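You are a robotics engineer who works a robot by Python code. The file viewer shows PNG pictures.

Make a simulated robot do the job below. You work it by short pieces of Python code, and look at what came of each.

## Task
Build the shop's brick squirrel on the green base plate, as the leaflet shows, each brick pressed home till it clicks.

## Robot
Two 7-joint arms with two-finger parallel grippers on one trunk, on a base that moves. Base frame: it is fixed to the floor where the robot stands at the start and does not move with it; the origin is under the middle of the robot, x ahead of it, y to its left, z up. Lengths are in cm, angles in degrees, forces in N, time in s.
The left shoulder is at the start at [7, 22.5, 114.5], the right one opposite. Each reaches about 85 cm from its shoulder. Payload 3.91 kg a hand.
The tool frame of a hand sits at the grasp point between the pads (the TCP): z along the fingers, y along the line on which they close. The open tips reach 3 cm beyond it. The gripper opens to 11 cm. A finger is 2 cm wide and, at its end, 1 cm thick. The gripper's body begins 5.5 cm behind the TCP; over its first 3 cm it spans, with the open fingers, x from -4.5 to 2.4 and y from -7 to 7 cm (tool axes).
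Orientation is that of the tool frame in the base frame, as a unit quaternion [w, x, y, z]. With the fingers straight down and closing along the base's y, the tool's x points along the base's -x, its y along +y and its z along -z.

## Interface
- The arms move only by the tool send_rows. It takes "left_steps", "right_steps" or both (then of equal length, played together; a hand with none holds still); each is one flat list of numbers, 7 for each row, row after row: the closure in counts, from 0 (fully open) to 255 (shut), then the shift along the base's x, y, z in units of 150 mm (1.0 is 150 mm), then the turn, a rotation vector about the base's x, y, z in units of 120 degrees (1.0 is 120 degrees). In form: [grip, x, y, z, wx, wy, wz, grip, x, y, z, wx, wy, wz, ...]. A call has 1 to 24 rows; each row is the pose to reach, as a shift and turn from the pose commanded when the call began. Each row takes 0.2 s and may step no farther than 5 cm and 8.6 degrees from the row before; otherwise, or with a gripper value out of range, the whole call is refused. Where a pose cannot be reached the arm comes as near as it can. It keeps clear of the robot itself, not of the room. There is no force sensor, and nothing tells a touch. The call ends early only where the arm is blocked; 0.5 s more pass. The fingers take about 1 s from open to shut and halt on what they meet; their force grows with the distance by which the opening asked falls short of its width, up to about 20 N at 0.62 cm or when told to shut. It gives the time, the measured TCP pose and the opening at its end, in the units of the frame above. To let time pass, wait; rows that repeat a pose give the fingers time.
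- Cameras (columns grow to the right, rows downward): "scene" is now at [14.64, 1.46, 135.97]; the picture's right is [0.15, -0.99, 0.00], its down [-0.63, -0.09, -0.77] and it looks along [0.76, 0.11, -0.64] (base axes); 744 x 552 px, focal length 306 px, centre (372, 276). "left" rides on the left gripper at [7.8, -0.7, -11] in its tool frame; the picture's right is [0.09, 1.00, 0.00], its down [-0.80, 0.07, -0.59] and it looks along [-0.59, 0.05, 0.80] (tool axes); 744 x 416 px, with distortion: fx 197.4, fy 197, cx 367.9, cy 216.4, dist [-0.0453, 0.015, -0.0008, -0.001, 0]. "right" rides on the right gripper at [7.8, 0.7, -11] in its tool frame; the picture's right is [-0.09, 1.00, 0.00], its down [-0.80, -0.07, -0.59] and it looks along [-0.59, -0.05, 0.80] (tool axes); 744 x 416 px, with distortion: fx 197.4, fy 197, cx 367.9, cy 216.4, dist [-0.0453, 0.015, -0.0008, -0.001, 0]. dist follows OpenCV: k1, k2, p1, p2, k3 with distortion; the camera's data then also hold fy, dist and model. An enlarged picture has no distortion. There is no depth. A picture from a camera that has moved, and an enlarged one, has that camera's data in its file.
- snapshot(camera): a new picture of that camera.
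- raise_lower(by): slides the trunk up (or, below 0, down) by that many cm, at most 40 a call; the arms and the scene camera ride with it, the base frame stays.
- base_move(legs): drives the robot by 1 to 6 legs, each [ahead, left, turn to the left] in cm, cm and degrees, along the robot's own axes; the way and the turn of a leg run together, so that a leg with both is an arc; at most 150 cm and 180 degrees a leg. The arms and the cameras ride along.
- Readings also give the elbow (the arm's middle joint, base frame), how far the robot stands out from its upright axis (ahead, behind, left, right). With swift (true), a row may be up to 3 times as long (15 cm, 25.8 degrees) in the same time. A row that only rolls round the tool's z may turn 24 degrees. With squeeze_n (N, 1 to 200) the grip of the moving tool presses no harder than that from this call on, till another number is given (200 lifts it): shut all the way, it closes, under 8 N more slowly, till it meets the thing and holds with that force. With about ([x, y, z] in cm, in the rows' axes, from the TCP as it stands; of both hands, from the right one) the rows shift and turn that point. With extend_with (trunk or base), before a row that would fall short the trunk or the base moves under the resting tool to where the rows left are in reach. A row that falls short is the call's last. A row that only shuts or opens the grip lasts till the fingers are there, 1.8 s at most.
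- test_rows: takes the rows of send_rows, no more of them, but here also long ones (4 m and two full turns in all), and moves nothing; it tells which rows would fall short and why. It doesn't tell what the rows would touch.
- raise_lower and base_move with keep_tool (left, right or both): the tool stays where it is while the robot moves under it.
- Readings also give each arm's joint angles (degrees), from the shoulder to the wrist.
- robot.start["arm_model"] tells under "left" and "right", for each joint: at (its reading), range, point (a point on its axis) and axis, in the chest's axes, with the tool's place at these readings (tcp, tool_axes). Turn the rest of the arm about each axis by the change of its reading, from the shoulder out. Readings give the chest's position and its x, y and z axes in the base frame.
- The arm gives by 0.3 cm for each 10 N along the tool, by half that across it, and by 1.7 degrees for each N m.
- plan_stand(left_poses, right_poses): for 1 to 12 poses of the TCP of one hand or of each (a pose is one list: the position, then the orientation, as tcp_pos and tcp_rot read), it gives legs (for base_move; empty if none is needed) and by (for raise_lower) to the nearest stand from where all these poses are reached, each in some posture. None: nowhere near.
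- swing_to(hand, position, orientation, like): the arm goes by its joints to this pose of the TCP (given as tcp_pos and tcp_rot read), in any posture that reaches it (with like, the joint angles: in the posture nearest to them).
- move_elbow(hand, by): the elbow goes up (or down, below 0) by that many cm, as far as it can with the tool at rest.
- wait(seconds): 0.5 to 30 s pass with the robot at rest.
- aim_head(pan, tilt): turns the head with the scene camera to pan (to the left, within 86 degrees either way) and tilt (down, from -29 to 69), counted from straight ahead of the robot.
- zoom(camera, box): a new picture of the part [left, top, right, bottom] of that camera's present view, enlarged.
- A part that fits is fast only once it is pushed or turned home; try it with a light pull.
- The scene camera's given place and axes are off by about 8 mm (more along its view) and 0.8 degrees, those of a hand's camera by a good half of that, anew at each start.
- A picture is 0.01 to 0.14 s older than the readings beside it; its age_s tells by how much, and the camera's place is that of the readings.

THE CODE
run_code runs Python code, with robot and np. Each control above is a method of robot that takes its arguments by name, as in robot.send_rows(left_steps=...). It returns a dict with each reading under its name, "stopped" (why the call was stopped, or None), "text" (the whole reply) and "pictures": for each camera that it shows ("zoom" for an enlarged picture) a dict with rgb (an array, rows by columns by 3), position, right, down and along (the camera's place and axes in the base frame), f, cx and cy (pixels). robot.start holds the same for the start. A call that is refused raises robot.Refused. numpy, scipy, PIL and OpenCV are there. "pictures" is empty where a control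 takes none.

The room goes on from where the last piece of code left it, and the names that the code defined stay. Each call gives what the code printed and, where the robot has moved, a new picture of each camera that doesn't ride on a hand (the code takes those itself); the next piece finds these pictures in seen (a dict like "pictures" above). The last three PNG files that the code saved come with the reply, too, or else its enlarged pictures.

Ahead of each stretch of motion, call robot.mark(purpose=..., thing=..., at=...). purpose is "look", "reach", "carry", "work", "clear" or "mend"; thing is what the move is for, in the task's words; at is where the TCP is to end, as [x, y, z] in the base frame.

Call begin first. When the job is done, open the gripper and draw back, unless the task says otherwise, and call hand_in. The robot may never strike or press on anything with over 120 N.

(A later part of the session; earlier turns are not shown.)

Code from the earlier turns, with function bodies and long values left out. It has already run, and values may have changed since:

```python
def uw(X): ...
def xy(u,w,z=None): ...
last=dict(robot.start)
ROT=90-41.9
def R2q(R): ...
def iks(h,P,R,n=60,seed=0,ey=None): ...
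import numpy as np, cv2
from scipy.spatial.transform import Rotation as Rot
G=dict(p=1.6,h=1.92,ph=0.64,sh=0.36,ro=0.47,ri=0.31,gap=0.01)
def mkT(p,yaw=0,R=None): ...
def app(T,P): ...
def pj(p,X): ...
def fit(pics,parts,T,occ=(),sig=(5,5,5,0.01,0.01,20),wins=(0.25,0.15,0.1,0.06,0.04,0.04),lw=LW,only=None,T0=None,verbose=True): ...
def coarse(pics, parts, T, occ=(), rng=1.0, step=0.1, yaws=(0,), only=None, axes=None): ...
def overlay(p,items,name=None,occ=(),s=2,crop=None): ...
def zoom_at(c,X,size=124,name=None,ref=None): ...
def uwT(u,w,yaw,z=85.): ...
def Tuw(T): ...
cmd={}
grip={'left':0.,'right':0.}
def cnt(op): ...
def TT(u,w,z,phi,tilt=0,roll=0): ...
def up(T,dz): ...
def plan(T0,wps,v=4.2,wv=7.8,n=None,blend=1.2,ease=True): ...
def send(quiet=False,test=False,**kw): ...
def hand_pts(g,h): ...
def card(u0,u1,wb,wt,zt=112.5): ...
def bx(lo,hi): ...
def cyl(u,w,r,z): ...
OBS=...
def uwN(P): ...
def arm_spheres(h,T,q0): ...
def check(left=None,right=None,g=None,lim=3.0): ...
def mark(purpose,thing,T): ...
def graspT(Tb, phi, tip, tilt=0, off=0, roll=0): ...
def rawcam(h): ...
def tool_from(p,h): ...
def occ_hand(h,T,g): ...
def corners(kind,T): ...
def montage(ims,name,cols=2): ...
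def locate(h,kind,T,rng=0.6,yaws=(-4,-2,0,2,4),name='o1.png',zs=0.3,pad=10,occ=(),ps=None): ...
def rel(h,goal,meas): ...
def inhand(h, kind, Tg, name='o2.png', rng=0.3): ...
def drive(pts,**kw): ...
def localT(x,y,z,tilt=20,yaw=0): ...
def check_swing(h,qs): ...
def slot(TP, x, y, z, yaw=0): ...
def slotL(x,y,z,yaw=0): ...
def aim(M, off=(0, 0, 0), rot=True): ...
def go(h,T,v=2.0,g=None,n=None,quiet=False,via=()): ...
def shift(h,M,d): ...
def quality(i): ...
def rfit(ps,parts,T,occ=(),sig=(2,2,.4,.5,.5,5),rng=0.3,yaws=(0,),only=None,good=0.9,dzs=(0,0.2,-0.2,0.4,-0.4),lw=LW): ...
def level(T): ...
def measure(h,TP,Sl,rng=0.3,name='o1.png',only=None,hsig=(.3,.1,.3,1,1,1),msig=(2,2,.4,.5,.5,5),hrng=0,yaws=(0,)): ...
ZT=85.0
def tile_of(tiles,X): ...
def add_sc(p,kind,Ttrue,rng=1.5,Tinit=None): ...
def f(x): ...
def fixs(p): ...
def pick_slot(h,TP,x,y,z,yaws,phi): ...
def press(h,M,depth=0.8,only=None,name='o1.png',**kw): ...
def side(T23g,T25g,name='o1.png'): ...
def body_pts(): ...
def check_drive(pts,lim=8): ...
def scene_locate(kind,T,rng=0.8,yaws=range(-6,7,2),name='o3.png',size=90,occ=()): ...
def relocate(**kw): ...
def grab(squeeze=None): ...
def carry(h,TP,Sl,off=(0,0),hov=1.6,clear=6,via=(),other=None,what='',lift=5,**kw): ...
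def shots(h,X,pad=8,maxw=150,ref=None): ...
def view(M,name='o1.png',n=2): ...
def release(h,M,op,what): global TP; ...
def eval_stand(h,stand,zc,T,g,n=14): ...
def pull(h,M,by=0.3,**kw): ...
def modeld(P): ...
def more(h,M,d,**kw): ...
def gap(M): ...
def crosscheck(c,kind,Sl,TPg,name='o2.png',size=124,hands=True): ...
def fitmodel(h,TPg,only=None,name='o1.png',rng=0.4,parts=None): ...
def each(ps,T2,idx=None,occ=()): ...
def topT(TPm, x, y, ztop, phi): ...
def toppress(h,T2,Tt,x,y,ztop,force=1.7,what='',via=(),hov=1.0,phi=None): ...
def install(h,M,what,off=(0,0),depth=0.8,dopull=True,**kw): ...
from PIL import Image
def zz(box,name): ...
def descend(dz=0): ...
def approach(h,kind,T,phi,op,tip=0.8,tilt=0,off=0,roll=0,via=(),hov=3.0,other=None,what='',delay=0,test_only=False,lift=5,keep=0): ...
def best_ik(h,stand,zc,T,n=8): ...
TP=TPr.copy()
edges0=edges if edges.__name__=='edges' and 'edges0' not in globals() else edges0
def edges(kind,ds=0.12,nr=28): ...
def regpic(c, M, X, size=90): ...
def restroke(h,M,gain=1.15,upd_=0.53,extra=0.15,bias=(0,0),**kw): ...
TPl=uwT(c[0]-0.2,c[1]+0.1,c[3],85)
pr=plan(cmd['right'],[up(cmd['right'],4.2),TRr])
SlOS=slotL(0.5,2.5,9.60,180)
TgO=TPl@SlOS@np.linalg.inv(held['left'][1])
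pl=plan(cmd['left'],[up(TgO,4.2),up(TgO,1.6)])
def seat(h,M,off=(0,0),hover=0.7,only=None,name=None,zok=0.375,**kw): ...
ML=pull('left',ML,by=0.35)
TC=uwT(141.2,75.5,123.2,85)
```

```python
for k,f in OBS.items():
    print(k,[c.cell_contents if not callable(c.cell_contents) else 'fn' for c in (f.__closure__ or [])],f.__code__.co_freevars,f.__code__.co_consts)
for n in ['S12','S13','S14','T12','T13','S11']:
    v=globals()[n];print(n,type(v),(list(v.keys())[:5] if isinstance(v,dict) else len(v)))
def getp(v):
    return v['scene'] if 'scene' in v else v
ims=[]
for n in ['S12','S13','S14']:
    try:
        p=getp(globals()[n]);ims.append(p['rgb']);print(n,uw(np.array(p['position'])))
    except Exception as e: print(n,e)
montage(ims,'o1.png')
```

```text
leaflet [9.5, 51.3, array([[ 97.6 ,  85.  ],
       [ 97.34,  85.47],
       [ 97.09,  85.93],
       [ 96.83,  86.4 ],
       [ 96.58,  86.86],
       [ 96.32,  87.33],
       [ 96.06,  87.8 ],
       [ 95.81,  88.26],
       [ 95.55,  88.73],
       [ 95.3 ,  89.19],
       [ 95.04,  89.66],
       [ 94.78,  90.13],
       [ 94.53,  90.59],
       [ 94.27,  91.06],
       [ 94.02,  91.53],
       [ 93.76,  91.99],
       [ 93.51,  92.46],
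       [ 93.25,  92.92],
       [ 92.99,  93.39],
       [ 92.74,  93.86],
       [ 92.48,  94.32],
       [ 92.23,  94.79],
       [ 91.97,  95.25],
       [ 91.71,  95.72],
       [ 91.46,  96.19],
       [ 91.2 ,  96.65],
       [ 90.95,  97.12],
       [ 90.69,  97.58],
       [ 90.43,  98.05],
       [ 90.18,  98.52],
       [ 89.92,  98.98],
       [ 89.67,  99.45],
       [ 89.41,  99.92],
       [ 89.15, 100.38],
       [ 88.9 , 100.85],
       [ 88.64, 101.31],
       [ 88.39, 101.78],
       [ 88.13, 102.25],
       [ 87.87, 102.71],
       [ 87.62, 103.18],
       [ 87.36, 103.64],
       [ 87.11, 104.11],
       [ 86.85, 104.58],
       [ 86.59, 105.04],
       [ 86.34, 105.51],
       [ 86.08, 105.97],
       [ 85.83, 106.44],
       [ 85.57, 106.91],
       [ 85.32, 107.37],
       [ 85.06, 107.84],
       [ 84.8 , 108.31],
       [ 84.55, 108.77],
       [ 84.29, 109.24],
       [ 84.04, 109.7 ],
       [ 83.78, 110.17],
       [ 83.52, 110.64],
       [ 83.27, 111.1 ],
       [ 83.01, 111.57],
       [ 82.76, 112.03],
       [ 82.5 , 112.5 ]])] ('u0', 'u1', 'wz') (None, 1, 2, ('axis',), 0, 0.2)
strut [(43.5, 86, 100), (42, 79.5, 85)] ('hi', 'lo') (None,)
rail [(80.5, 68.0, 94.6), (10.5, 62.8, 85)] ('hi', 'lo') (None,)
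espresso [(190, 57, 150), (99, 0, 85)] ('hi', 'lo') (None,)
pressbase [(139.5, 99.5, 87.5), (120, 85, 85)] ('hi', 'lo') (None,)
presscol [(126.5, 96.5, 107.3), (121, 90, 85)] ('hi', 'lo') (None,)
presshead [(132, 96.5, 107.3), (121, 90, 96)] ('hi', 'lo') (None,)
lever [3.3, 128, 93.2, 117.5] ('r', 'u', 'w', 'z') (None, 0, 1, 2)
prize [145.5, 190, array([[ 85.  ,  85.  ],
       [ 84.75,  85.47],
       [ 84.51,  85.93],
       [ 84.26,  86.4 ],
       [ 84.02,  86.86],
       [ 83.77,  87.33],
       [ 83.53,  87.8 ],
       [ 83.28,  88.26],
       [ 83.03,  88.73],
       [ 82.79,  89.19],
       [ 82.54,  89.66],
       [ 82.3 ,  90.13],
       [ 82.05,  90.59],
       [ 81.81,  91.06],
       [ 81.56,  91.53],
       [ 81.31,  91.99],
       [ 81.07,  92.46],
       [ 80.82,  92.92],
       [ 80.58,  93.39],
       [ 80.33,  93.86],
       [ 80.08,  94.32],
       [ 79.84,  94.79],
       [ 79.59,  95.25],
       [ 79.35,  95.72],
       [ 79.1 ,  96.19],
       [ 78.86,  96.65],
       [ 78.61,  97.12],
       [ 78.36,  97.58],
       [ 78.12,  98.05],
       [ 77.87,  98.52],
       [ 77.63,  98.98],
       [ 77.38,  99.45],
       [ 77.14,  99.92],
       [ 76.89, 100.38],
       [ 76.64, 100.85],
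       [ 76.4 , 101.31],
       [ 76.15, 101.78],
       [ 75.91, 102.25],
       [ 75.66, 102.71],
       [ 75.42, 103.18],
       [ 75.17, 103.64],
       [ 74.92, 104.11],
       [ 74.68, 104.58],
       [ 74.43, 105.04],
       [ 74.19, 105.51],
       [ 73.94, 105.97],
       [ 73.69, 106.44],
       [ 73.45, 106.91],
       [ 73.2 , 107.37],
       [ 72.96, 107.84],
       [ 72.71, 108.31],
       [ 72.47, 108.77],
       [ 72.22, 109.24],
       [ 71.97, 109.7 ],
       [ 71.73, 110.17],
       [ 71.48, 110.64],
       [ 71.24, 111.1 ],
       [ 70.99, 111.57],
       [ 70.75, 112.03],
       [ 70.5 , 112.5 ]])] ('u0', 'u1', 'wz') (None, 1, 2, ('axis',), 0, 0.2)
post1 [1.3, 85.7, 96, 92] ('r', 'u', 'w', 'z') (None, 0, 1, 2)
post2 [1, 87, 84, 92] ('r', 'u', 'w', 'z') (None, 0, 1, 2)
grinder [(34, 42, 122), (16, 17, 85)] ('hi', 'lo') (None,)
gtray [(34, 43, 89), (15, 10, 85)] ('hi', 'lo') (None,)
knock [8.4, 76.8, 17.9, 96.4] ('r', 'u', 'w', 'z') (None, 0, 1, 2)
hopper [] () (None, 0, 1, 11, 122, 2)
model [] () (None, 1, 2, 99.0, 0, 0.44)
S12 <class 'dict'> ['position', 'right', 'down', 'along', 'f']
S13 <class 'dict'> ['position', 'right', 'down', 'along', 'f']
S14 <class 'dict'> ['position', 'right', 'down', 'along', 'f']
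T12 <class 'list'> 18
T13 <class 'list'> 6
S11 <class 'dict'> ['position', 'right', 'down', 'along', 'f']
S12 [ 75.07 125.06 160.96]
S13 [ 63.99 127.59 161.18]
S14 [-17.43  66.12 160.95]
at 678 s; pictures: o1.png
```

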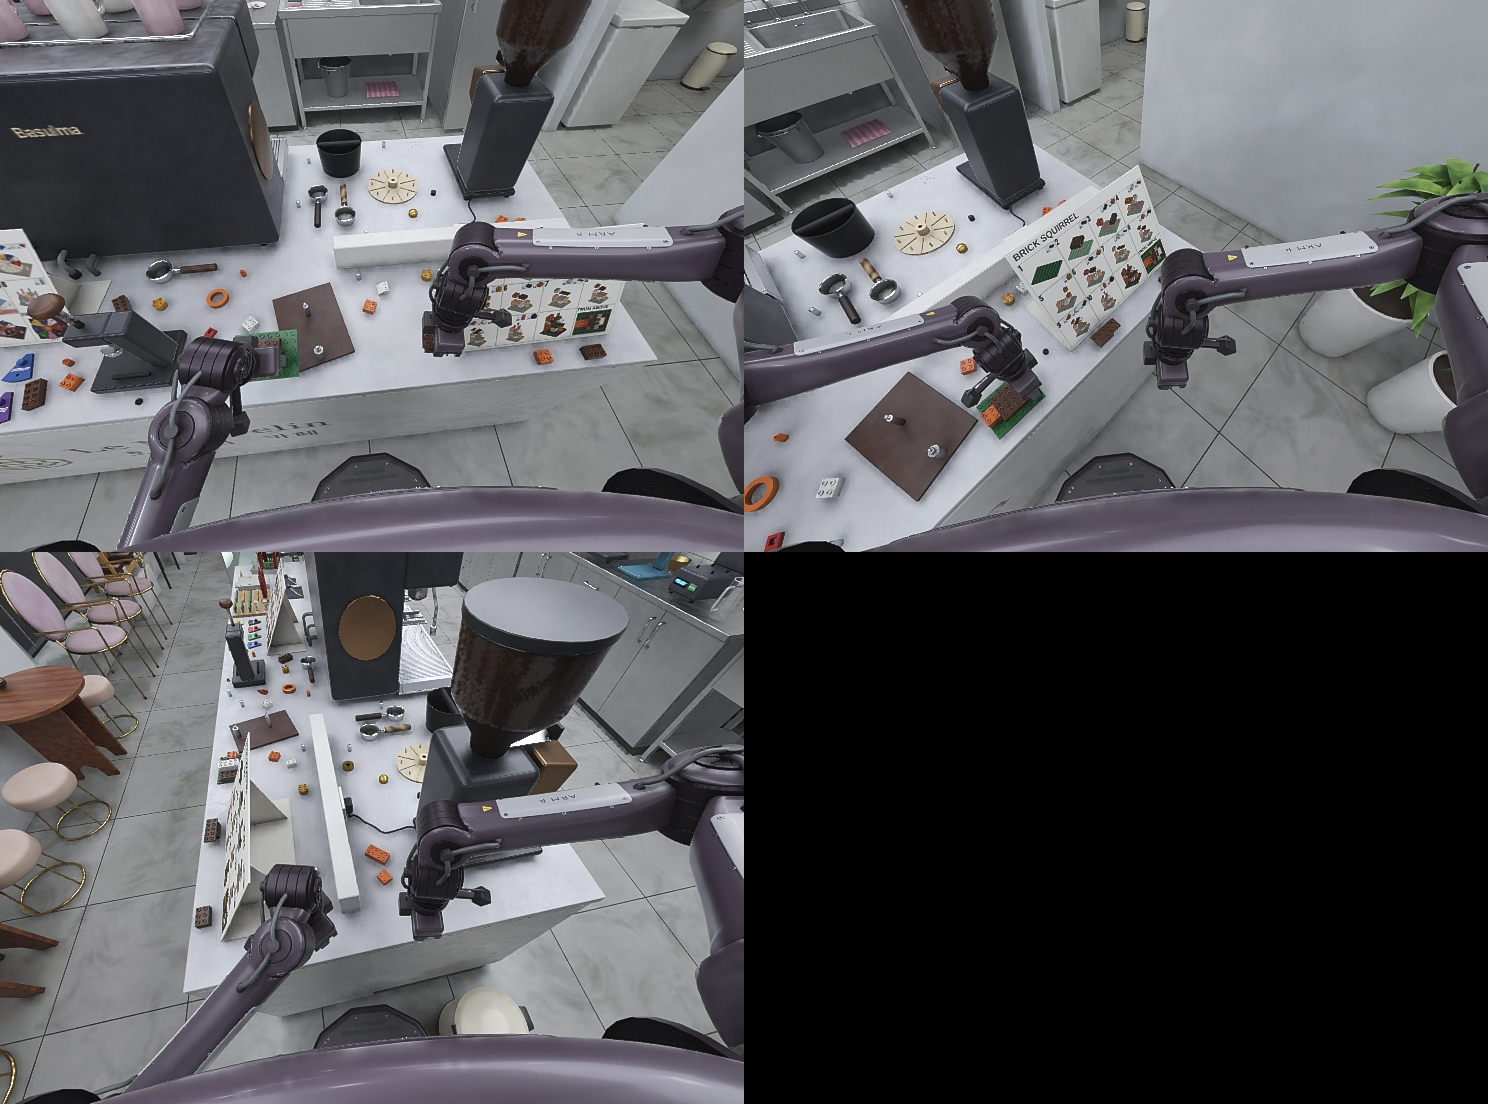

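```python
print(Tuw(graspT(TC,123.2,0.6,tilt=20,off=2.6)),uw(graspT(TC,123.2,0.6,tilt=20,off=2.6)[:3,3]-20*graspT(TC,123.2,0.6,tilt=20,off=2.6)[:3,2]))
print(Tuw(graspT(TC,-56.8,0.6,tilt=-20,off=-2.6)),uw(graspT(TC,-56.8,0.6,tilt=-20,off=-2.6)[:3,3]-20*graspT(TC,-56.8,0.6,tilt=-20,off=-2.6)[:3,2]))
def hclear(T,g,h,back=8):
    o={}
    for d in np.linspace(0,back,5):
        HP=uwN(app(T@mkT([0,0,-d]),hand_pts(g,h)))
        for k,f in OBS.items(): o[k]=min(o.get(k,99),round(float(f(HP).min()),1))
    return sorted((v,k) for k,v in o.items())[:2]
for nm,phi,g,offs,tilts in [('len -147',-146.8,8,(0,),(0,10,15,20,25,30)),('len 33',33.2,8,(0,),(-10,-20,-30)),('end 123',123.2,4.8,(2.6,),(0,8,15)),('end -57',-56.8,4.8,(-2.6,),(0,-8,-15,-22))]:
    for off in offs:
        for tl in tilts:
            T=graspT(TC,phi,0.6,tilt=tl,off=off);print(nm,tl,hclear(T,g,'left'))
            for st,zc in [((126,138,-90),128),((134,137.5,-100),128)]:
                hb,o=eval_stand('left',st,zc,T,g,n=6);print('      ',st,o[-1:])
```

```text
[139.21  78.53  88.42 123.2 ] [135.47  84.26 107.21]
[139.21  78.53  88.42 -56.8 ] [135.47  84.26 107.21]
len -147 0 [(-0.2, 'prize'), (4.4, 'pressbase')]
       (126, 138, -90) [(-0.9, [82, 8, -109, 36, -72, 11, -116])]
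       (134, 137.5, -100) [(-0.9, [69, 19, -72, 46, -83, -21, -115])]
len -147 10 [(1.7, 'prize'), (4.7, 'pressbase')]
       (126, 138, -90) [(1.8, [70, -16, 9, 2, 65, -67, 74])]
       (134, 137.5, -100) [(1.8, [81, 1, -113, 24, -81, 13, -112])]
len -147 15 [(3.2, 'prize'), (4.7, 'pressbase')]
       (126, 138, -90) [(1.2, [68, -16, -7, 2, 52, -79, 90])]
       (134, 137.5, -100) [(2.6, [69, -15, 4, 2, 73, -72, 76])]
len -147 20 [(4.1, 'prize'), (4.8, 'pressbase')]
       (126, 138, -90) [(1.5, [67, -15, -17, 4, 35, -86, 108])]
       (134, 137.5, -100) []
len -147 25 [(4.8, 'pressbase'), (4.9, 'prize')]
       (126, 138, -90) []
       (134, 137.5, -100) [(1.9, [60, -11, -26, 15, 41, -99, 110])]
len -147 30 [(4.4, 'espresso'), (4.8, 'pressbase')]
       (126, 138, -90) []
       (134, 137.5, -100) [(4.1, [60, -8, -23, 15, 6, -101, 142])]
len 33 -10 [(-0.2, 'prize'), (4.7, 'pressbase')]
       (126, 138, -90) []
       (134, 137.5, -100) [(1.8, [79, 0, -103, 19, -84, 4, 64])]
len 33 -20 [(0.3, 'prize'), (4.8, 'pressbase')]
       (126, 138, -90) []
       (134, 137.5, -100) []
len 33 -30 [(1.1, 'prize'), (4.8, 'pressbase')]
       (126, 138, -90) []
       (134, 137.5, -100) []
end 123 0 [(0.1, 'prize'), (3.8, 'presshead')]
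       (126, 138, -90) [(1.3, [99, 5, -147, 60, -41, 33, -170])]
       (134, 137.5, -100) [(1.3, [97, 15, -135, 67, -51, 22, -169])]
end 123 8 [(0.5, 'prize'), (0.7, 'presshead')]
       (126, 138, -90) [(3.2, [100, 6, -143, 67, -45, 20, -169])]
       (134, 137.5, -100) []
end 123 15 [(-1.4, 'presshead'), (-0.8, 'lever')]
       (126, 138, -90) [(2.5, [98, 8, -137, 71, -50, 7, -170])]
       (134, 137.5, -100) [(3.4, [64, 22, -72, 66, -84, -40, 172])]
end -57 0 [(-0.1, 'prize'), (5.3, 'pressbase')]
       (126, 138, -90) [(1.3, [76, 13, -90, 43, -78, -7, -27])]
       (134, 137.5, -100) [(1.3, [75, 22, -89, 57, -79, -9, -13])]
end -57 -8 [(-0.1, 'prize'), (4.9, 'pressbase')]
       (126, 138, -90) [(3.2, [78, 17, -97, 57, -73, -11, -17])]
       (134, 137.5, -100) [(3.2, [70, 23, -80, 63, -81, -25, -10])]
end -57 -15 [(0.2, 'prize'), (4.4, 'presshead')]
       (126, 138, -90) [(3.4, [60, 17, -62, 59, -82, -47, -27])]
       (134, 137.5, -100) [(3.4, [73, 23, -89, 69, -78, -27, -3])]
end -57 -22 [(1.0, 'prize'), (1.9, 'presshead')]
       (126, 138, -90) [(0.8, [54, 17, -56, 65, -80, -60, -29])]
       (134, 137.5, -100) [(0.8, [67, 22, -81, 71, -82, -42, -2])]
at 678 s; pictures: none, as the robot has not moved
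```

```python
gC=graspT(TC,-146.8,0.6,tilt=18)
for st in [(140,137.5,-75),(146,137.5,-75),(146,137.5,-65),(140,137.5,-65),(152,137.5,-80),(134,137.5,-62)]:
  for zc in (133.6,128):
    hb,o=eval_stand('right',st,zc,gC,8,n=8);hb2,o2=eval_stand('left',st,zc,TT(147.5,91.5,88.7,10),3.5,n=6)
    print(st,zc,'R',hb,o[-2:],'| L',hb2,o2[-1:])
```

```text
(140, 137.5, -75) 133.6 R (3.8, 'prize') [(-0.7, [72, 4, -106, 13, -70, 29, -4]), (-0.6, [72, 5, -106, 16, -69, 29, -3])] | L (3.4, 'prize') []
(140, 137.5, -75) 128 R (3.8, 'prize') [(-2.4, [77, 16, -95, 35, -74, 18, 2]), (-1.2, [58, -12, 19, 27, 82, -84, 172])] | L (3.4, 'prize') [(9.4, [76, 2, -96, 70, -79, -11, 63])]
(146, 137.5, -75) 133.6 R (3.8, 'prize') [(-0.8, [70, 18, -89, 26, -74, 14, -11]), (0.0, [73, 20, -101, 33, -68, 23, -3])] | L (3.4, 'prize') [(7.0, [23, -23, -45, 59, 61, -91, -107])]
(146, 137.5, -75) 128 R (3.8, 'prize') [(-2.2, [50, -3, 0, 36, 84, -106, 170]), (1.6, [92, -5, 142, 49, 66, 27, 116])] | L (3.4, 'prize') []
(146, 137.5, -65) 133.6 R (3.8, 'prize') [(-3.5, [36, 2, 45, 52, -69, -101, -66]), (-2.4, [42, 2, 16, 43, 84, -97, 165])] | L (3.4, 'prize') []
(146, 137.5, -65) 128 R (3.8, 'prize') [(-1.2, [63, 45, -69, 58, -81, 2, 0]), (-0.6, [78, 47, -98, 63, -68, 18, 9])] | L (3.4, 'prize') []
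(140, 137.5, -65) 133.6 R (3.8, 'prize') [(0.2, [71, 34, -96, 49, -65, 17, 8]), (0.7, [66, -9, 81, 36, 84, -32, 145])] | L (3.4, 'prize') [(9.4, [75, -18, -112, 49, -68, 0, 55])]
(140, 137.5, -65) 128 R (3.8, 'prize') [(-3.6, [38, -8, 43, 64, -55, -110, -73]), (0.5, [67, 37, -74, 53, -79, 2, 4])] | L (3.4, 'prize') []
(152, 137.5, -80) 133.6 R (3.8, 'prize') [(-0.4, [72, 8, -110, 12, -72, 35, -15]), (-0.2, [64, -4, 45, 12, 72, -62, 165])] | L (3.4, 'prize') [(9.4, [23, -18, -33, 62, -37, -92, -16])]
(152, 137.5, -80) 128 R (3.8, 'prize') [(-3.2, [74, 20, -83, 29, -82, 9, -16]), (0.6, [37, -5, 15, 60, 8, -105, -129])] | L (3.4, 'prize') []
(134, 137.5, -62) 133.6 R (3.8, 'prize') [(0.3, [66, 29, -81, 42, -71, 7, 4]), (2.0, [85, -4, 140, 47, 63, 18, 124])] | L (3.4, 'prize') [(9.4, [93, -23, -143, 62, -40, 25, 77])]
(134, 137.5, -62) 128 R (3.8, 'prize') [(-5.8, [34, -9, 32, 67, -32, -105, -85]), (2.0, [63, 32, -63, 48, -82, -7, 4])] | L (3.4, 'prize') [(9.4, [91, -13, -121, 64, -62, 14, 62])]
at 678 s; pictures: none, as the robot has not moved
```

```python
def eval2(h,stand,zc,T,n=10):
    A=Rot.from_euler('z',stand[2]-ROT,degrees=True).as_matrix();c=xy(stand[0],stand[1],zc)+A@[0.4,0.1,0]
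    out=[]
    for mg,q,pts in iks(h,A.T@(T[:3,3]-c),A.T@T[:3,:3],n=n):
        if q[2]>-50: continue
        pts=pts@A.T+c
        S=[(pts[3]+(pts[4]-pts[3])*s,r) for s,r in zip(np.linspace(0,1,8),[5.8,5,4.2,4,4,4,4.2,5.3])]+[(pts[5],5.5),(pts[6],4.2),((pts[4]+pts[5])/2,4.8)]
        P=uwN(np.array([s[0] for s in S]));r=np.array([s[1] for s in S])
        out.append((min((round(float((f(P)-r).min()),1),k) for k,f in OBS.items()),np.round(q).astype(int).tolist()))
    return sorted(out)
for st in [(128,137.5,-125),(136,137.5,-120),(144,137.5,-115),(144,137.5,-125),(150,137.5,-115)]:
  for zc in (133.6,):
    print(st,zc,eval2('left',st,zc,gC)[:3])
for st in [(150,137.5,-115),(158,137.5,-95),(165,137.5,-100)]:
    print('r11b R',st,eval2('right',st,133.6,TT(147.5,91.5,88.7,-120))[:2])
for st in [(104,137.5,-65),(112,137.5,-68),(120,137.5,-72)]:
    for tl,ph in ((0,180),(15,130),(-15,-80)):
        T=TT(108.3,67.8,88.6,ph,tl);print('r11a R',st,ph,tl,hclear(T,3.5,'right'),eval2('right',st,133.6,T,n=6)[:1])
```

```text
(128, 137.5, -125) 133.6 [((4.4, 'prize'), [65, 51, -89, 56, -84, -8, -106]), ((4.4, 'prize'), [67, 51, -92, 57, -83, -6, -105])]
(136, 137.5, -120) 133.6 [((4.4, 'prize'), [72, 27, -100, 38, -84, 0, -104]), ((4.4, 'prize'), [72, 27, -99, 38, -84, -1, -105])]
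(144, 137.5, -115) 133.6 []
(144, 137.5, -125) 133.6 [((4.4, 'prize'), [73, 20, -104, 28, -84, 6, -102]), ((4.4, 'prize'), [73, 20, -104, 28, -84, 6, -102])]
(150, 137.5, -115) 133.6 []
r11b R (150, 137.5, -115) []
r11b R (158, 137.5, -95) [((1.1, 'lever'), [63, 20, -87, 77, -78, -23, -11]), ((1.2, 'lever'), [62, 20, -85, 77, -79, -24, -12])]
r11b R (165, 137.5, -100) [((3.9, 'lever'), [55, 22, -72, 73, -84, -32, -26]), ((3.9, 'lever'), [55, 22, -72, 73, -84, -32, -25])]
r11a R (104, 137.5, -65) 180 0 [(5.4, 'espresso'), (16.3, 'post2')] [((5.3, 'espresso'), [75, 3, -145, 14, -50, 46, 62])]
r11a R (104, 137.5, -65) 130 15 [(6.6, 'espresso'), (11.1, 'post2')] [((9.1, 'espresso'), [61, 28, -69, 44, -60, -19, 78])]
r11a R (104, 137.5, -65) -80 -15 [(2.6, 'espresso'), (15.5, 'pressbase')] [((10.0, 'espresso'), [66, 26, -81, 45, -59, -21, -64])]
r11a R (112, 137.5, -68) 180 0 [(5.4, 'espresso'), (16.3, 'post2')] []
r11a R (112, 137.5, -68) 130 15 [(6.6, 'espresso'), (11.1, 'post2')] [((9.1, 'espresso'), [68, 36, -88, 52, -55, -6, 85])]
r11a R (112, 137.5, -68) -80 -15 [(2.6, 'espresso'), (15.5, 'pressbase')] [((10.0, 'espresso'), [55, 32, -59, 51, -61, -32, -79])]
r11a R (120, 137.5, -72) 180 0 [(5.4, 'espresso'), (16.3, 'post2')] []
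r11a R (120, 137.5, -72) 130 15 [(6.6, 'espresso'), (11.1, 'post2')] [((9.1, 'espresso'), [70, 39, -94, 51, -53, 0, 81])]
r11a R (120, 137.5, -72) -80 -15 [(2.6, 'espresso'), (15.5, 'pressbase')] []
at 678 s; pictures: none, as the robot has not moved
```

```python
for tl in (18,):
  gC=graspT(TC,-146.8,0.6,tilt=tl)
  for st in [(112,137.5,-45),(116,137.5,-45),(120,137.5,-42),(120,137.5,-52),(124,137.5,-48),(116,137.5,-35)]:
    for zc in (133.6,128):
        r=eval2('right',st,zc,gC,n=10);print(st,zc,r[:1],r[-1:],'| L',eval2('left',st,zc,TT(147.5,91.5,88.7,20),n=5)[:1])
```

```text
(112, 137.5, -45) 133.6 [((1.9, 'lever'), [76, 18, -119, 29, -49, 36, 37])] [((1.9, 'lever'), [76, 18, -119, 29, -49, 36, 37])] | L []
(112, 137.5, -45) 128 [((4.2, 'lever'), [78, 23, -99, 34, -66, 21, 26])] [((4.2, 'lever'), [78, 23, -99, 34, -66, 21, 26])] | L []
(116, 137.5, -45) 133.6 [] [] | L []
(116, 137.5, -45) 128 [((4.4, 'prize'), [67, 32, -69, 42, -76, -1, 15])] [((4.4, 'prize'), [67, 32, -69, 42, -76, -1, 15])] | L []
(120, 137.5, -42) 133.6 [((4.4, 'prize'), [54, 40, -56, 47, -73, -7, 9])] [((4.4, 'prize'), [54, 40, -56, 47, -73, -7, 9])] | L []
(120, 137.5, -42) 128 [((4.4, 'prize'), [74, 49, -91, 62, -65, 13, 28])] [((4.4, 'prize'), [74, 49, -91, 62, -65, 13, 28])] | L []
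(120, 137.5, -52) 133.6 [((0.8, 'lever'), [65, 17, -62, 19, -73, -8, -3])] [((2.2, 'lever'), [73, 22, -102, 35, -60, 22, 22])] | L [((9.4, 'prize'), [59, -14, -57, 26, -73, -47, 6])]
(120, 137.5, -52) 128 [((4.4, 'prize'), [72, 27, -80, 40, -74, 5, 15])] [((4.4, 'prize'), [72, 27, -80, 40, -74, 5, 15])] | L [((9.4, 'prize'), [72, -11, -83, 37, -82, -18, 28])]
(124, 137.5, -48) 133.6 [((4.1, 'lever'), [54, 35, -54, 44, -75, -11, 5])] [((4.1, 'lever'), [54, 35, -54, 44, -75, -11, 5])] | L []
(124, 137.5, -48) 128 [((4.4, 'prize'), [61, 42, -63, 55, -78, -4, 15])] [((4.4, 'prize'), [66, 43, -74, 57, -74, 3, 19])] | L []
(116, 137.5, -35) 133.6 [] [] | L []
(116, 137.5, -35) 128 [((4.4, 'prize'), [57, 51, -59, 58, -76, -3, 21])] [((4.4, 'prize'), [57, 51, -59, 58, -76, -3, 21])] | L []
at 678 s; pictures: none, as the robot has not moved
```

```python
release('left',ML,4.6,'orange slope brick (step 9)')
TPl=TP.copy()
TRl=localT(33,20,-24.5,tilt=0,yaw=-107);TRr=localT(34,-37,-21.5,tilt=0,yaw=66);print(Tuw(TRl),Tuw(TRr))
pl=plan(cmd['left'],[up(cmd['left'],5),TRl]);pr=plan(cmd['right'],[TRr])
check(left=pl,right=pr);t=send(test=True,left=(pl,cnt(3.6)),right=(pr,None));print(t)
```

```text
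[ 97.85 102.68 109.09 -20.8 ] [ 40.9  105.35 112.   152.2 ]
rows 9 near: {'left hand model': (0.7, 0), 'right unreachable': (np.float64(-2.857026173808693), 8)} {'left': [116.0, 57.0, -115.0, 137.0, -78.0, 8.0, 61.0], 'right': [148.0, 74.0, -147.0, 123.0, -84.0, 11.0, 67.0]}
right hand would fall short: row 4, 5, 6, 7, 8, 9 (row 4: joint 3, 5 at its end (1 is at the shoulder); short by 0.9 cm and 1.0 degrees; another posture of the arm reaches the last pose; with extend_with the robot looks for a place from which the rows are in reach)
at 679 s; pictures: scene
```

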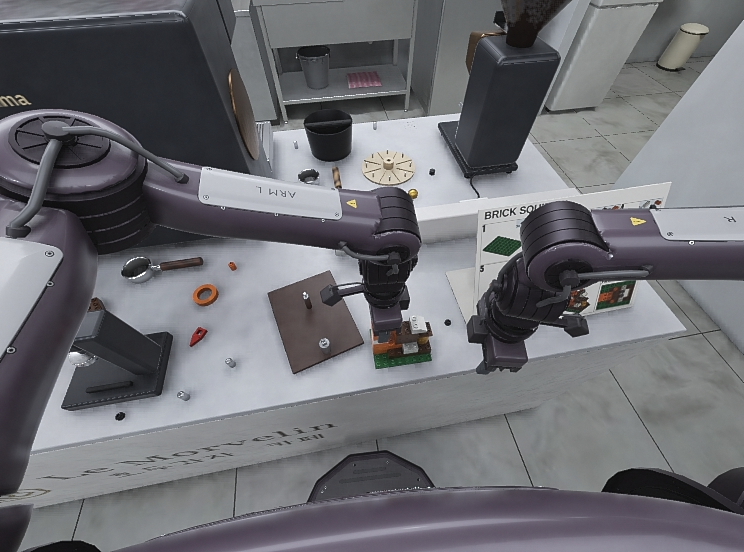

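```python
TRl=TT(97.5,103,104,-21,0);TRr=TT(41.5,105,105,154,18)
pl=plan(cmd['left'],[up(cmd['left'],5),TRl]);pr=plan(cmd['right'],[TRr])
check(left=pl,right=pr);t=send(test=True,left=(pl,cnt(3.6)),right=(pr,None));print(t)
if t.startswith('every'):
    mark('reach','brown 2x4 brick for the head (step 9) and an orange ear',graspT(TC,-146.8,0.6,tilt=18))
    send(left=(pl,[grip['left']]*3+[cnt(3.4)]*(len(pl)-3)),right=(pr,cnt(8.0)))
    for pts in ([(120,137.5,-53)],[(100,141.5,-75),(120,137.5,-53)],[(104,143,-72),(120,137.5,-53)]): check_drive(pts)
    q=zoom_at('scene',(TPl@slotL(3.5,2.5,5))[:3,3],size=100);Image.fromarray(cv2.convertScaleAbs(q['rgb'],alpha=1.3)).save('o1.png')
```

```text
rows 9 near: {'left hand model': (0.6, 0)} {'left': [111.0, 54.0, -121.0, 134.0, -71.0, -1.0, 60.0], 'right': [110.0, 100.0, -114.0, 122.0, -75.0, 7.0, 45.0]}
every row is in reach
left t 681.0 tcp [ 97.49 103.02 104.09] read-cmd [-0.01  0.02  0.09] ang 0.36 open 3.39
right t 681.0 tcp [ 41.43 105.14 104.99] read-cmd [-0.07  0.14 -0.01] ang 0.46 open 7.98
{'base counter': (0.9, 0.0, 0.5), 'arm leaflet': (4.4, 0.0, 0.2), 'arm lever': (4.8, 0.0, 0.5), 'arm presscol': (4.0, 0.0, 0.4), 'arm presshead': (4.0, 0.0, 0.4), 'arm model': (3.5, 0.0, 0.5)}
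{'base counter': (4.3, 0.0, 0.0), 'arm leaflet': (7.0, 0.0, 0.4), 'arm model': (2.5, 0.0, 1.0), 'arm presscol': (6.6, 1.0, 1.0), 'arm presshead': (6.6, 1.0, 1.0)}
{'base counter': (4.3, 0.0, 0.0), 'arm leaflet': (7.2, 0.0, 0.3), 'arm model': (2.5, 0.0, 0.8), 'arm presscol': (6.6, 1.0, 1.0), 'arm presshead': (6.6, 1.0, 1.0)}
at 681 s; pictures: scene, o1.png
```

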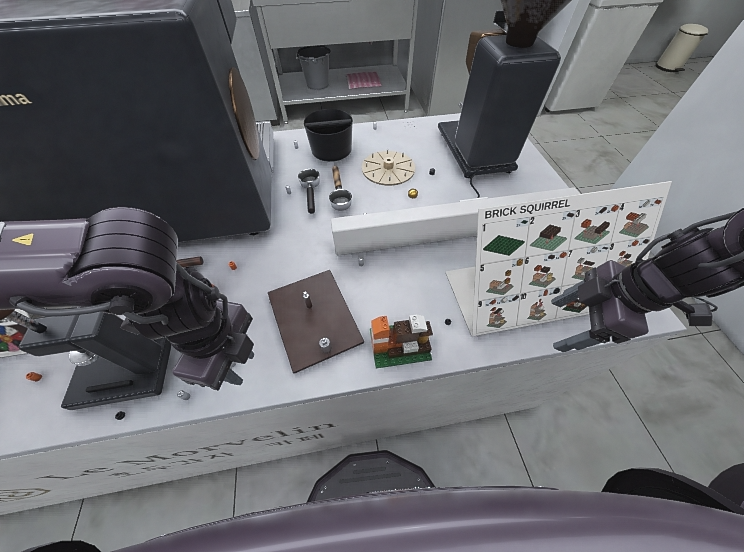

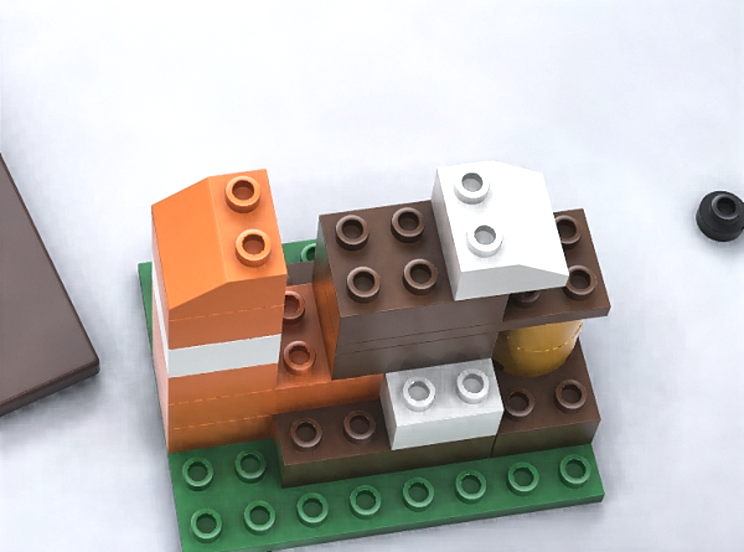

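```python
ims=[]
def sloc(kind,T,size=40,rng=1.2):
    q=fixs(zoom_at('scene',T[:3,3],size=size));T2=coarse([q],kind,T,rng=rng,step=0.08)
    T2,i=fit([q],kind,T2,sig=(5,5,.02,.01,.01,.01),wins=(.2,.12,.08,.06),verbose=False);print('scene',kind,Tuw(T2),round(i['inl'],2))
    ims.append(np.array(overlay(q,[(kind,T2)],s=1)));return T2
Tpa=sloc('rp11',uwT(55.5,93.3,0,85));Tpb=sloc('rp11',uwT(127.3,102.3,0,85));Tra=sloc('r11',uwT(108.3,67.8,0,85));Trb=sloc('r11',uwT(147.5,91.5,0,85))
montage(ims,'o1.png')
drive([(104,143,-72),(120,137.5,-53)])
print(Tuw(cmd['left']),Tuw(cmd['right']))
```

```text
scene rp11 [55.46 93.5  85.   -0.  ] 0.9
scene rp11 [127.31 102.38  85.     0.  ] 0.76
scene r11 [107.96  67.68  85.     0.  ] 0.81
scene r11 [147.31  91.22  85.     0.  ] 0.72
drive None 684.4 [119.35 137.36 -53.1 ]
[155.02 122.37 104.07  19.39] [ 110.8    87.59  104.99 -165.65]
at 684 s; pictures: scene, o1.png
```

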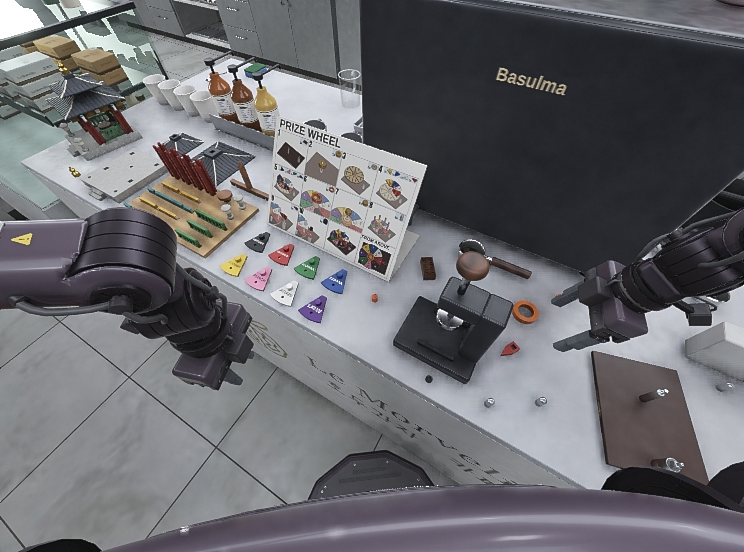

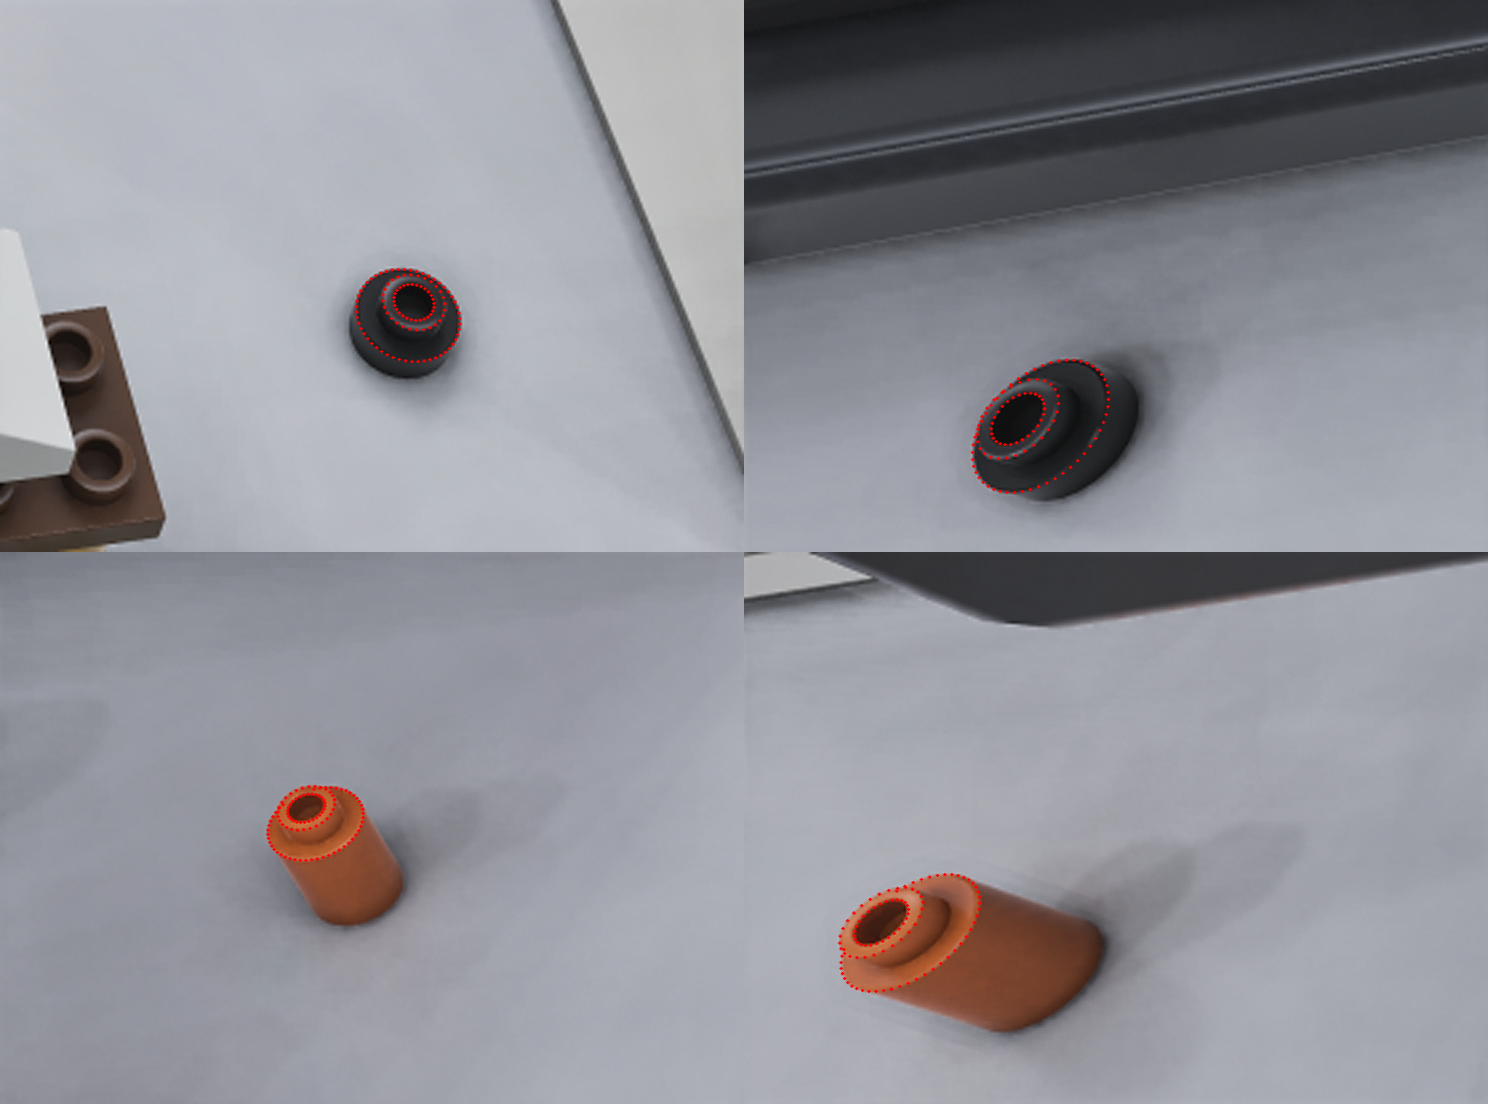

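```python
TCs=scene_locate('b24',uwT(141.2,76,123.2,85),rng=1.8,yaws=range(-6,7,2),size=60)
q=fixs(zoom_at('scene',xy(137,82,95),size=260));im=q['rgb'].copy()
def seg(a,b,c=(255,0,0)):
    A,B=pj(q,xy(*a)),pj(q,xy(*b));cv2.line(im,tuple(int(x) for x in A),tuple(int(x) for x in B),c,1)
seg((145.5,85,85),(145.5,70.5,112.5));seg((145.5,85,85),(190,85,85));seg((145.5,70.5,112.5),(190,70.5,112.5))
def boxe(lo,hi,c):
    import itertools
    V=list(itertools.product(*zip(lo,hi)))
    for a in V:
        for b in V:
            if sum(x!=y for x,y in zip(a,b))==1: seg(a,b,c)
boxe((121,90,96),(132,96.5,107.3),(0,255,0));boxe((120,85,85),(139.5,99.5,87.5),(0,255,255));boxe((124.7,89.9,111),(131.3,96.5,117.5),(255,255,0));seg((99,57,85),(190,57,85))
Image.fromarray(im).resize((1488,1104),Image.BICUBIC).save('o1.png')
```

```text
scene b24 [139.89  76.17  85.2  123.14] 0.97
at 684 s; pictures: o3.png, o1.png
```

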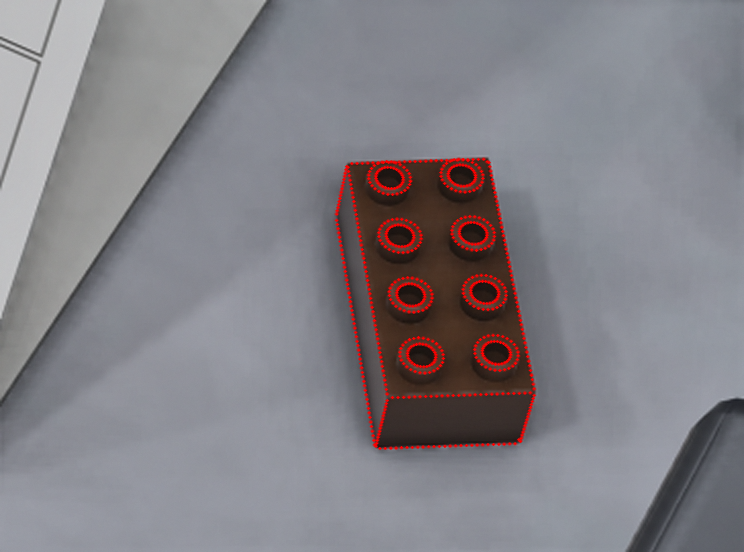

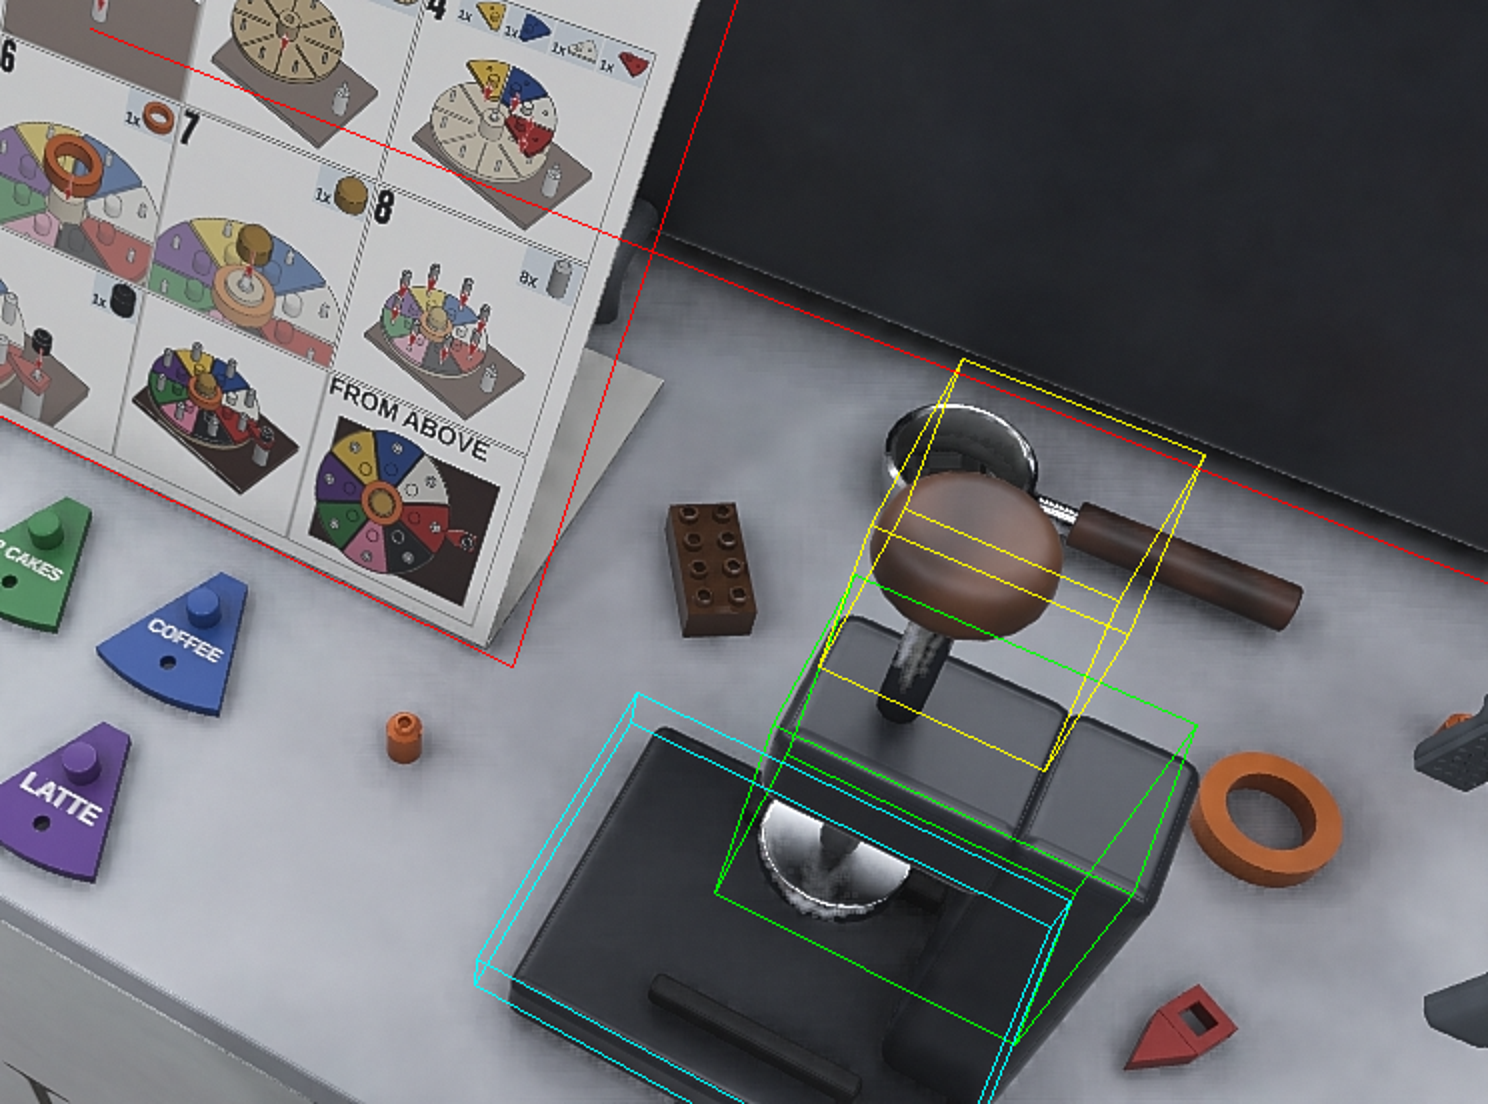

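```python
OBS['prize']=card(146.5,190,85,70.5)
def edges(kind,ds=0.12,nr=28):
    P,D,L=edges0(kind,ds,nr)
    if kind=='slope':
        al=np.abs(D[:,1])>0.99
        m=al&(((np.abs(P[:,0])<0.06)&(np.abs(P[:,2]-1.92)<0.02))|((P[:,0]>1.5)&(np.abs(P[:,2]-G['lip'])<0.02)))
        return P[~m],D[~m],L[~m]
    if kind in('r11','rp11'):
        r=np.hypot(P[:,0],P[:,1]);m=r>0.7;Pb=P[m].copy();Pb[:,2]=0.01
        return np.vstack([P,Pb]),np.vstack([D,D[m]]),np.concatenate([L,L[m]])
    return P,D,L
P_,D_,L_=edges('r11');print(np.unique(np.round(np.c_[np.hypot(P_[:,0],P_[:,1]),P_[:,2],L_],3),axis=0))
ims=[];Trb=sloc('r11',Trb);montage(ims,'o1.png',cols=1)
TC=TCs.copy();TC[2,3]=ZT
gC=graspT(TC,-146.9,0.6,tilt=12);gB=graspT(Trb,20,0.75)
print(hclear(gC,8,'right'))
viaR=[TT(117,78,104,205,14),TT(130,74,102,213,12)]
pr=plan(cmd['right'],viaR+[gC@mkT([0,0,-7]),gC@mkT([0,0,0.2])]);pl=plan(cmd['left'],[TT(150,98,100,20),up(gB,7),up(gB,-0.2)])
check(left=pl,right=pr,g={'left':3.4,'right':8},lim=6);print(send(test=True,left=(pl,None)));print(send(test=True,right=(pr,None)))
```

```text
[[0.3  2.35 4.  ]
 [0.46 2.35 3.  ]
 [0.77 0.01 0.  ]
 [0.77 1.92 0.  ]]
scene r11 [147.6   91.38  85.     0.  ] 0.83
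[(4.1, 'pressbase'), (4.1, 'prize')]
rows 12 near: {'right hand prize': (4.1, 9), 'left hand prize': (3.3, 11), 'right hand pressbase': (4.0, 11), 'right arm lever': (2.5, 11), 'arms': (8.4, 11)} {'left': [83.0, -15.0, -130.0, 45.0, -56.0, 21.0, 52.0], 'right': [80.0, 21.0, -118.0, 46.0, -53.0, 23.0, 37.0]}
every row is in reach
every row is in reach
at 684 s; pictures: scene, o1.png
```

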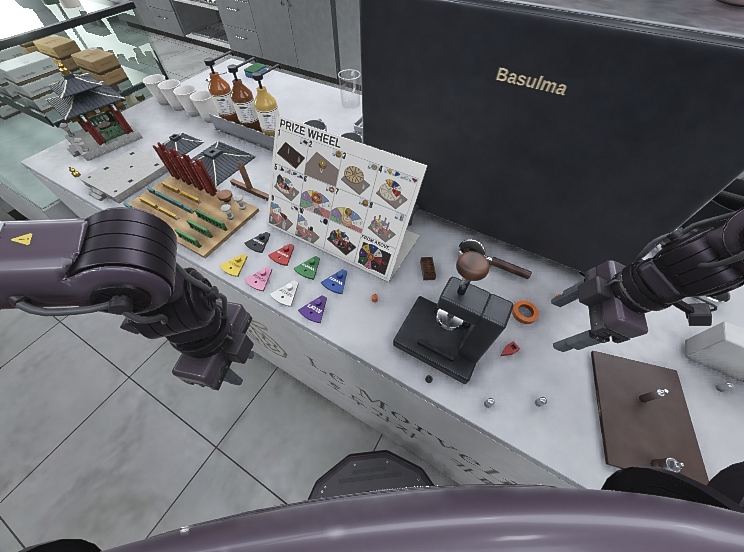

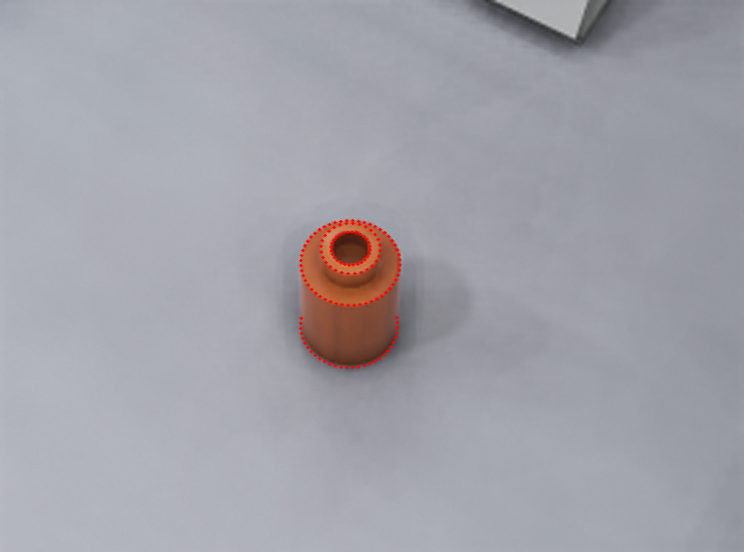

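```python
pl=plan(cmd['left'],[TT(150,98,100,20),up(gB,7),up(gB,3)])
approach('right','b24',TC,-146.9,8.0,tip=0.6,tilt=12,via=viaR,hov=6,lift=3,other={'left':(pl,None)},what='brown 2x4 brick for the head (step 9), and an orange ear with the left hand')
AR=approach.last;AL=dict(h='left',kind='r11',T=Trb,dphi=20,tip=0.75,tilt=0,off=0,roll=0)
print(last['right_joint angles'],uw(np.array(last['right_elbow'])),last['left_joint angles'])
check(right=[cmd['right'],gC@mkT([0,0,-3]),gC],lim=7)
TC=relocate(name='o2.png',rng=0.8);psR=locate.ps
```

```text
rows 12 near: {'right arm lever': (2.6, 11)} {'left': [88.0, -12.0, -128.0, 51.0, -58.0, 20.0, 53.0], 'right': [80.0, 22.0, -118.0, 46.0, -53.0, 23.0, 37.0]}
every row is in reach
left t 687.2 tcp [147.29  91.23  91.77] read-cmd [-0.31 -0.15  0.02] ang 0.03 open 3.39
right t 687.2 tcp [138.36  74.93  94.38] read-cmd [ 0.04 -0.22 -0.02] ang 0.27 open 7.98
[87.4, 28.3, -115.7, 57.0, -57.8, 21.6, 37.9] [111.84  88.86 131.66] [86.4, -11.5, -123.8, 50.8, -60.9, 17.0, 51.0]
rows 3 near: {'left hand pressbase': (6.3, 0), 'left hand prize': (4.6, 0), 'right hand pressbase': (4.1, 2), 'right arm lever': (2.8, 2), 'right hand prize': (4.1, 0), 'arms': (8.7, 2)} {'left': [86.0, -11.0, -124.0, 50.0, -61.0, 18.0, 50.0], 'right': [80.0, 21.0, -118.0, 46.0, -53.0, 23.0, 37.0]}
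fit n=657 med=0.34px inl=0.93 sd [0.01 0.01 0.01 0.16 0.14 0.12] moved [ 0.05 -0.03 -0.06  0.14 -0.28  0.1 ]
b24 at [140.02  76.13  84.94 123.25]
at 687 s; pictures: scene, o2.png
```

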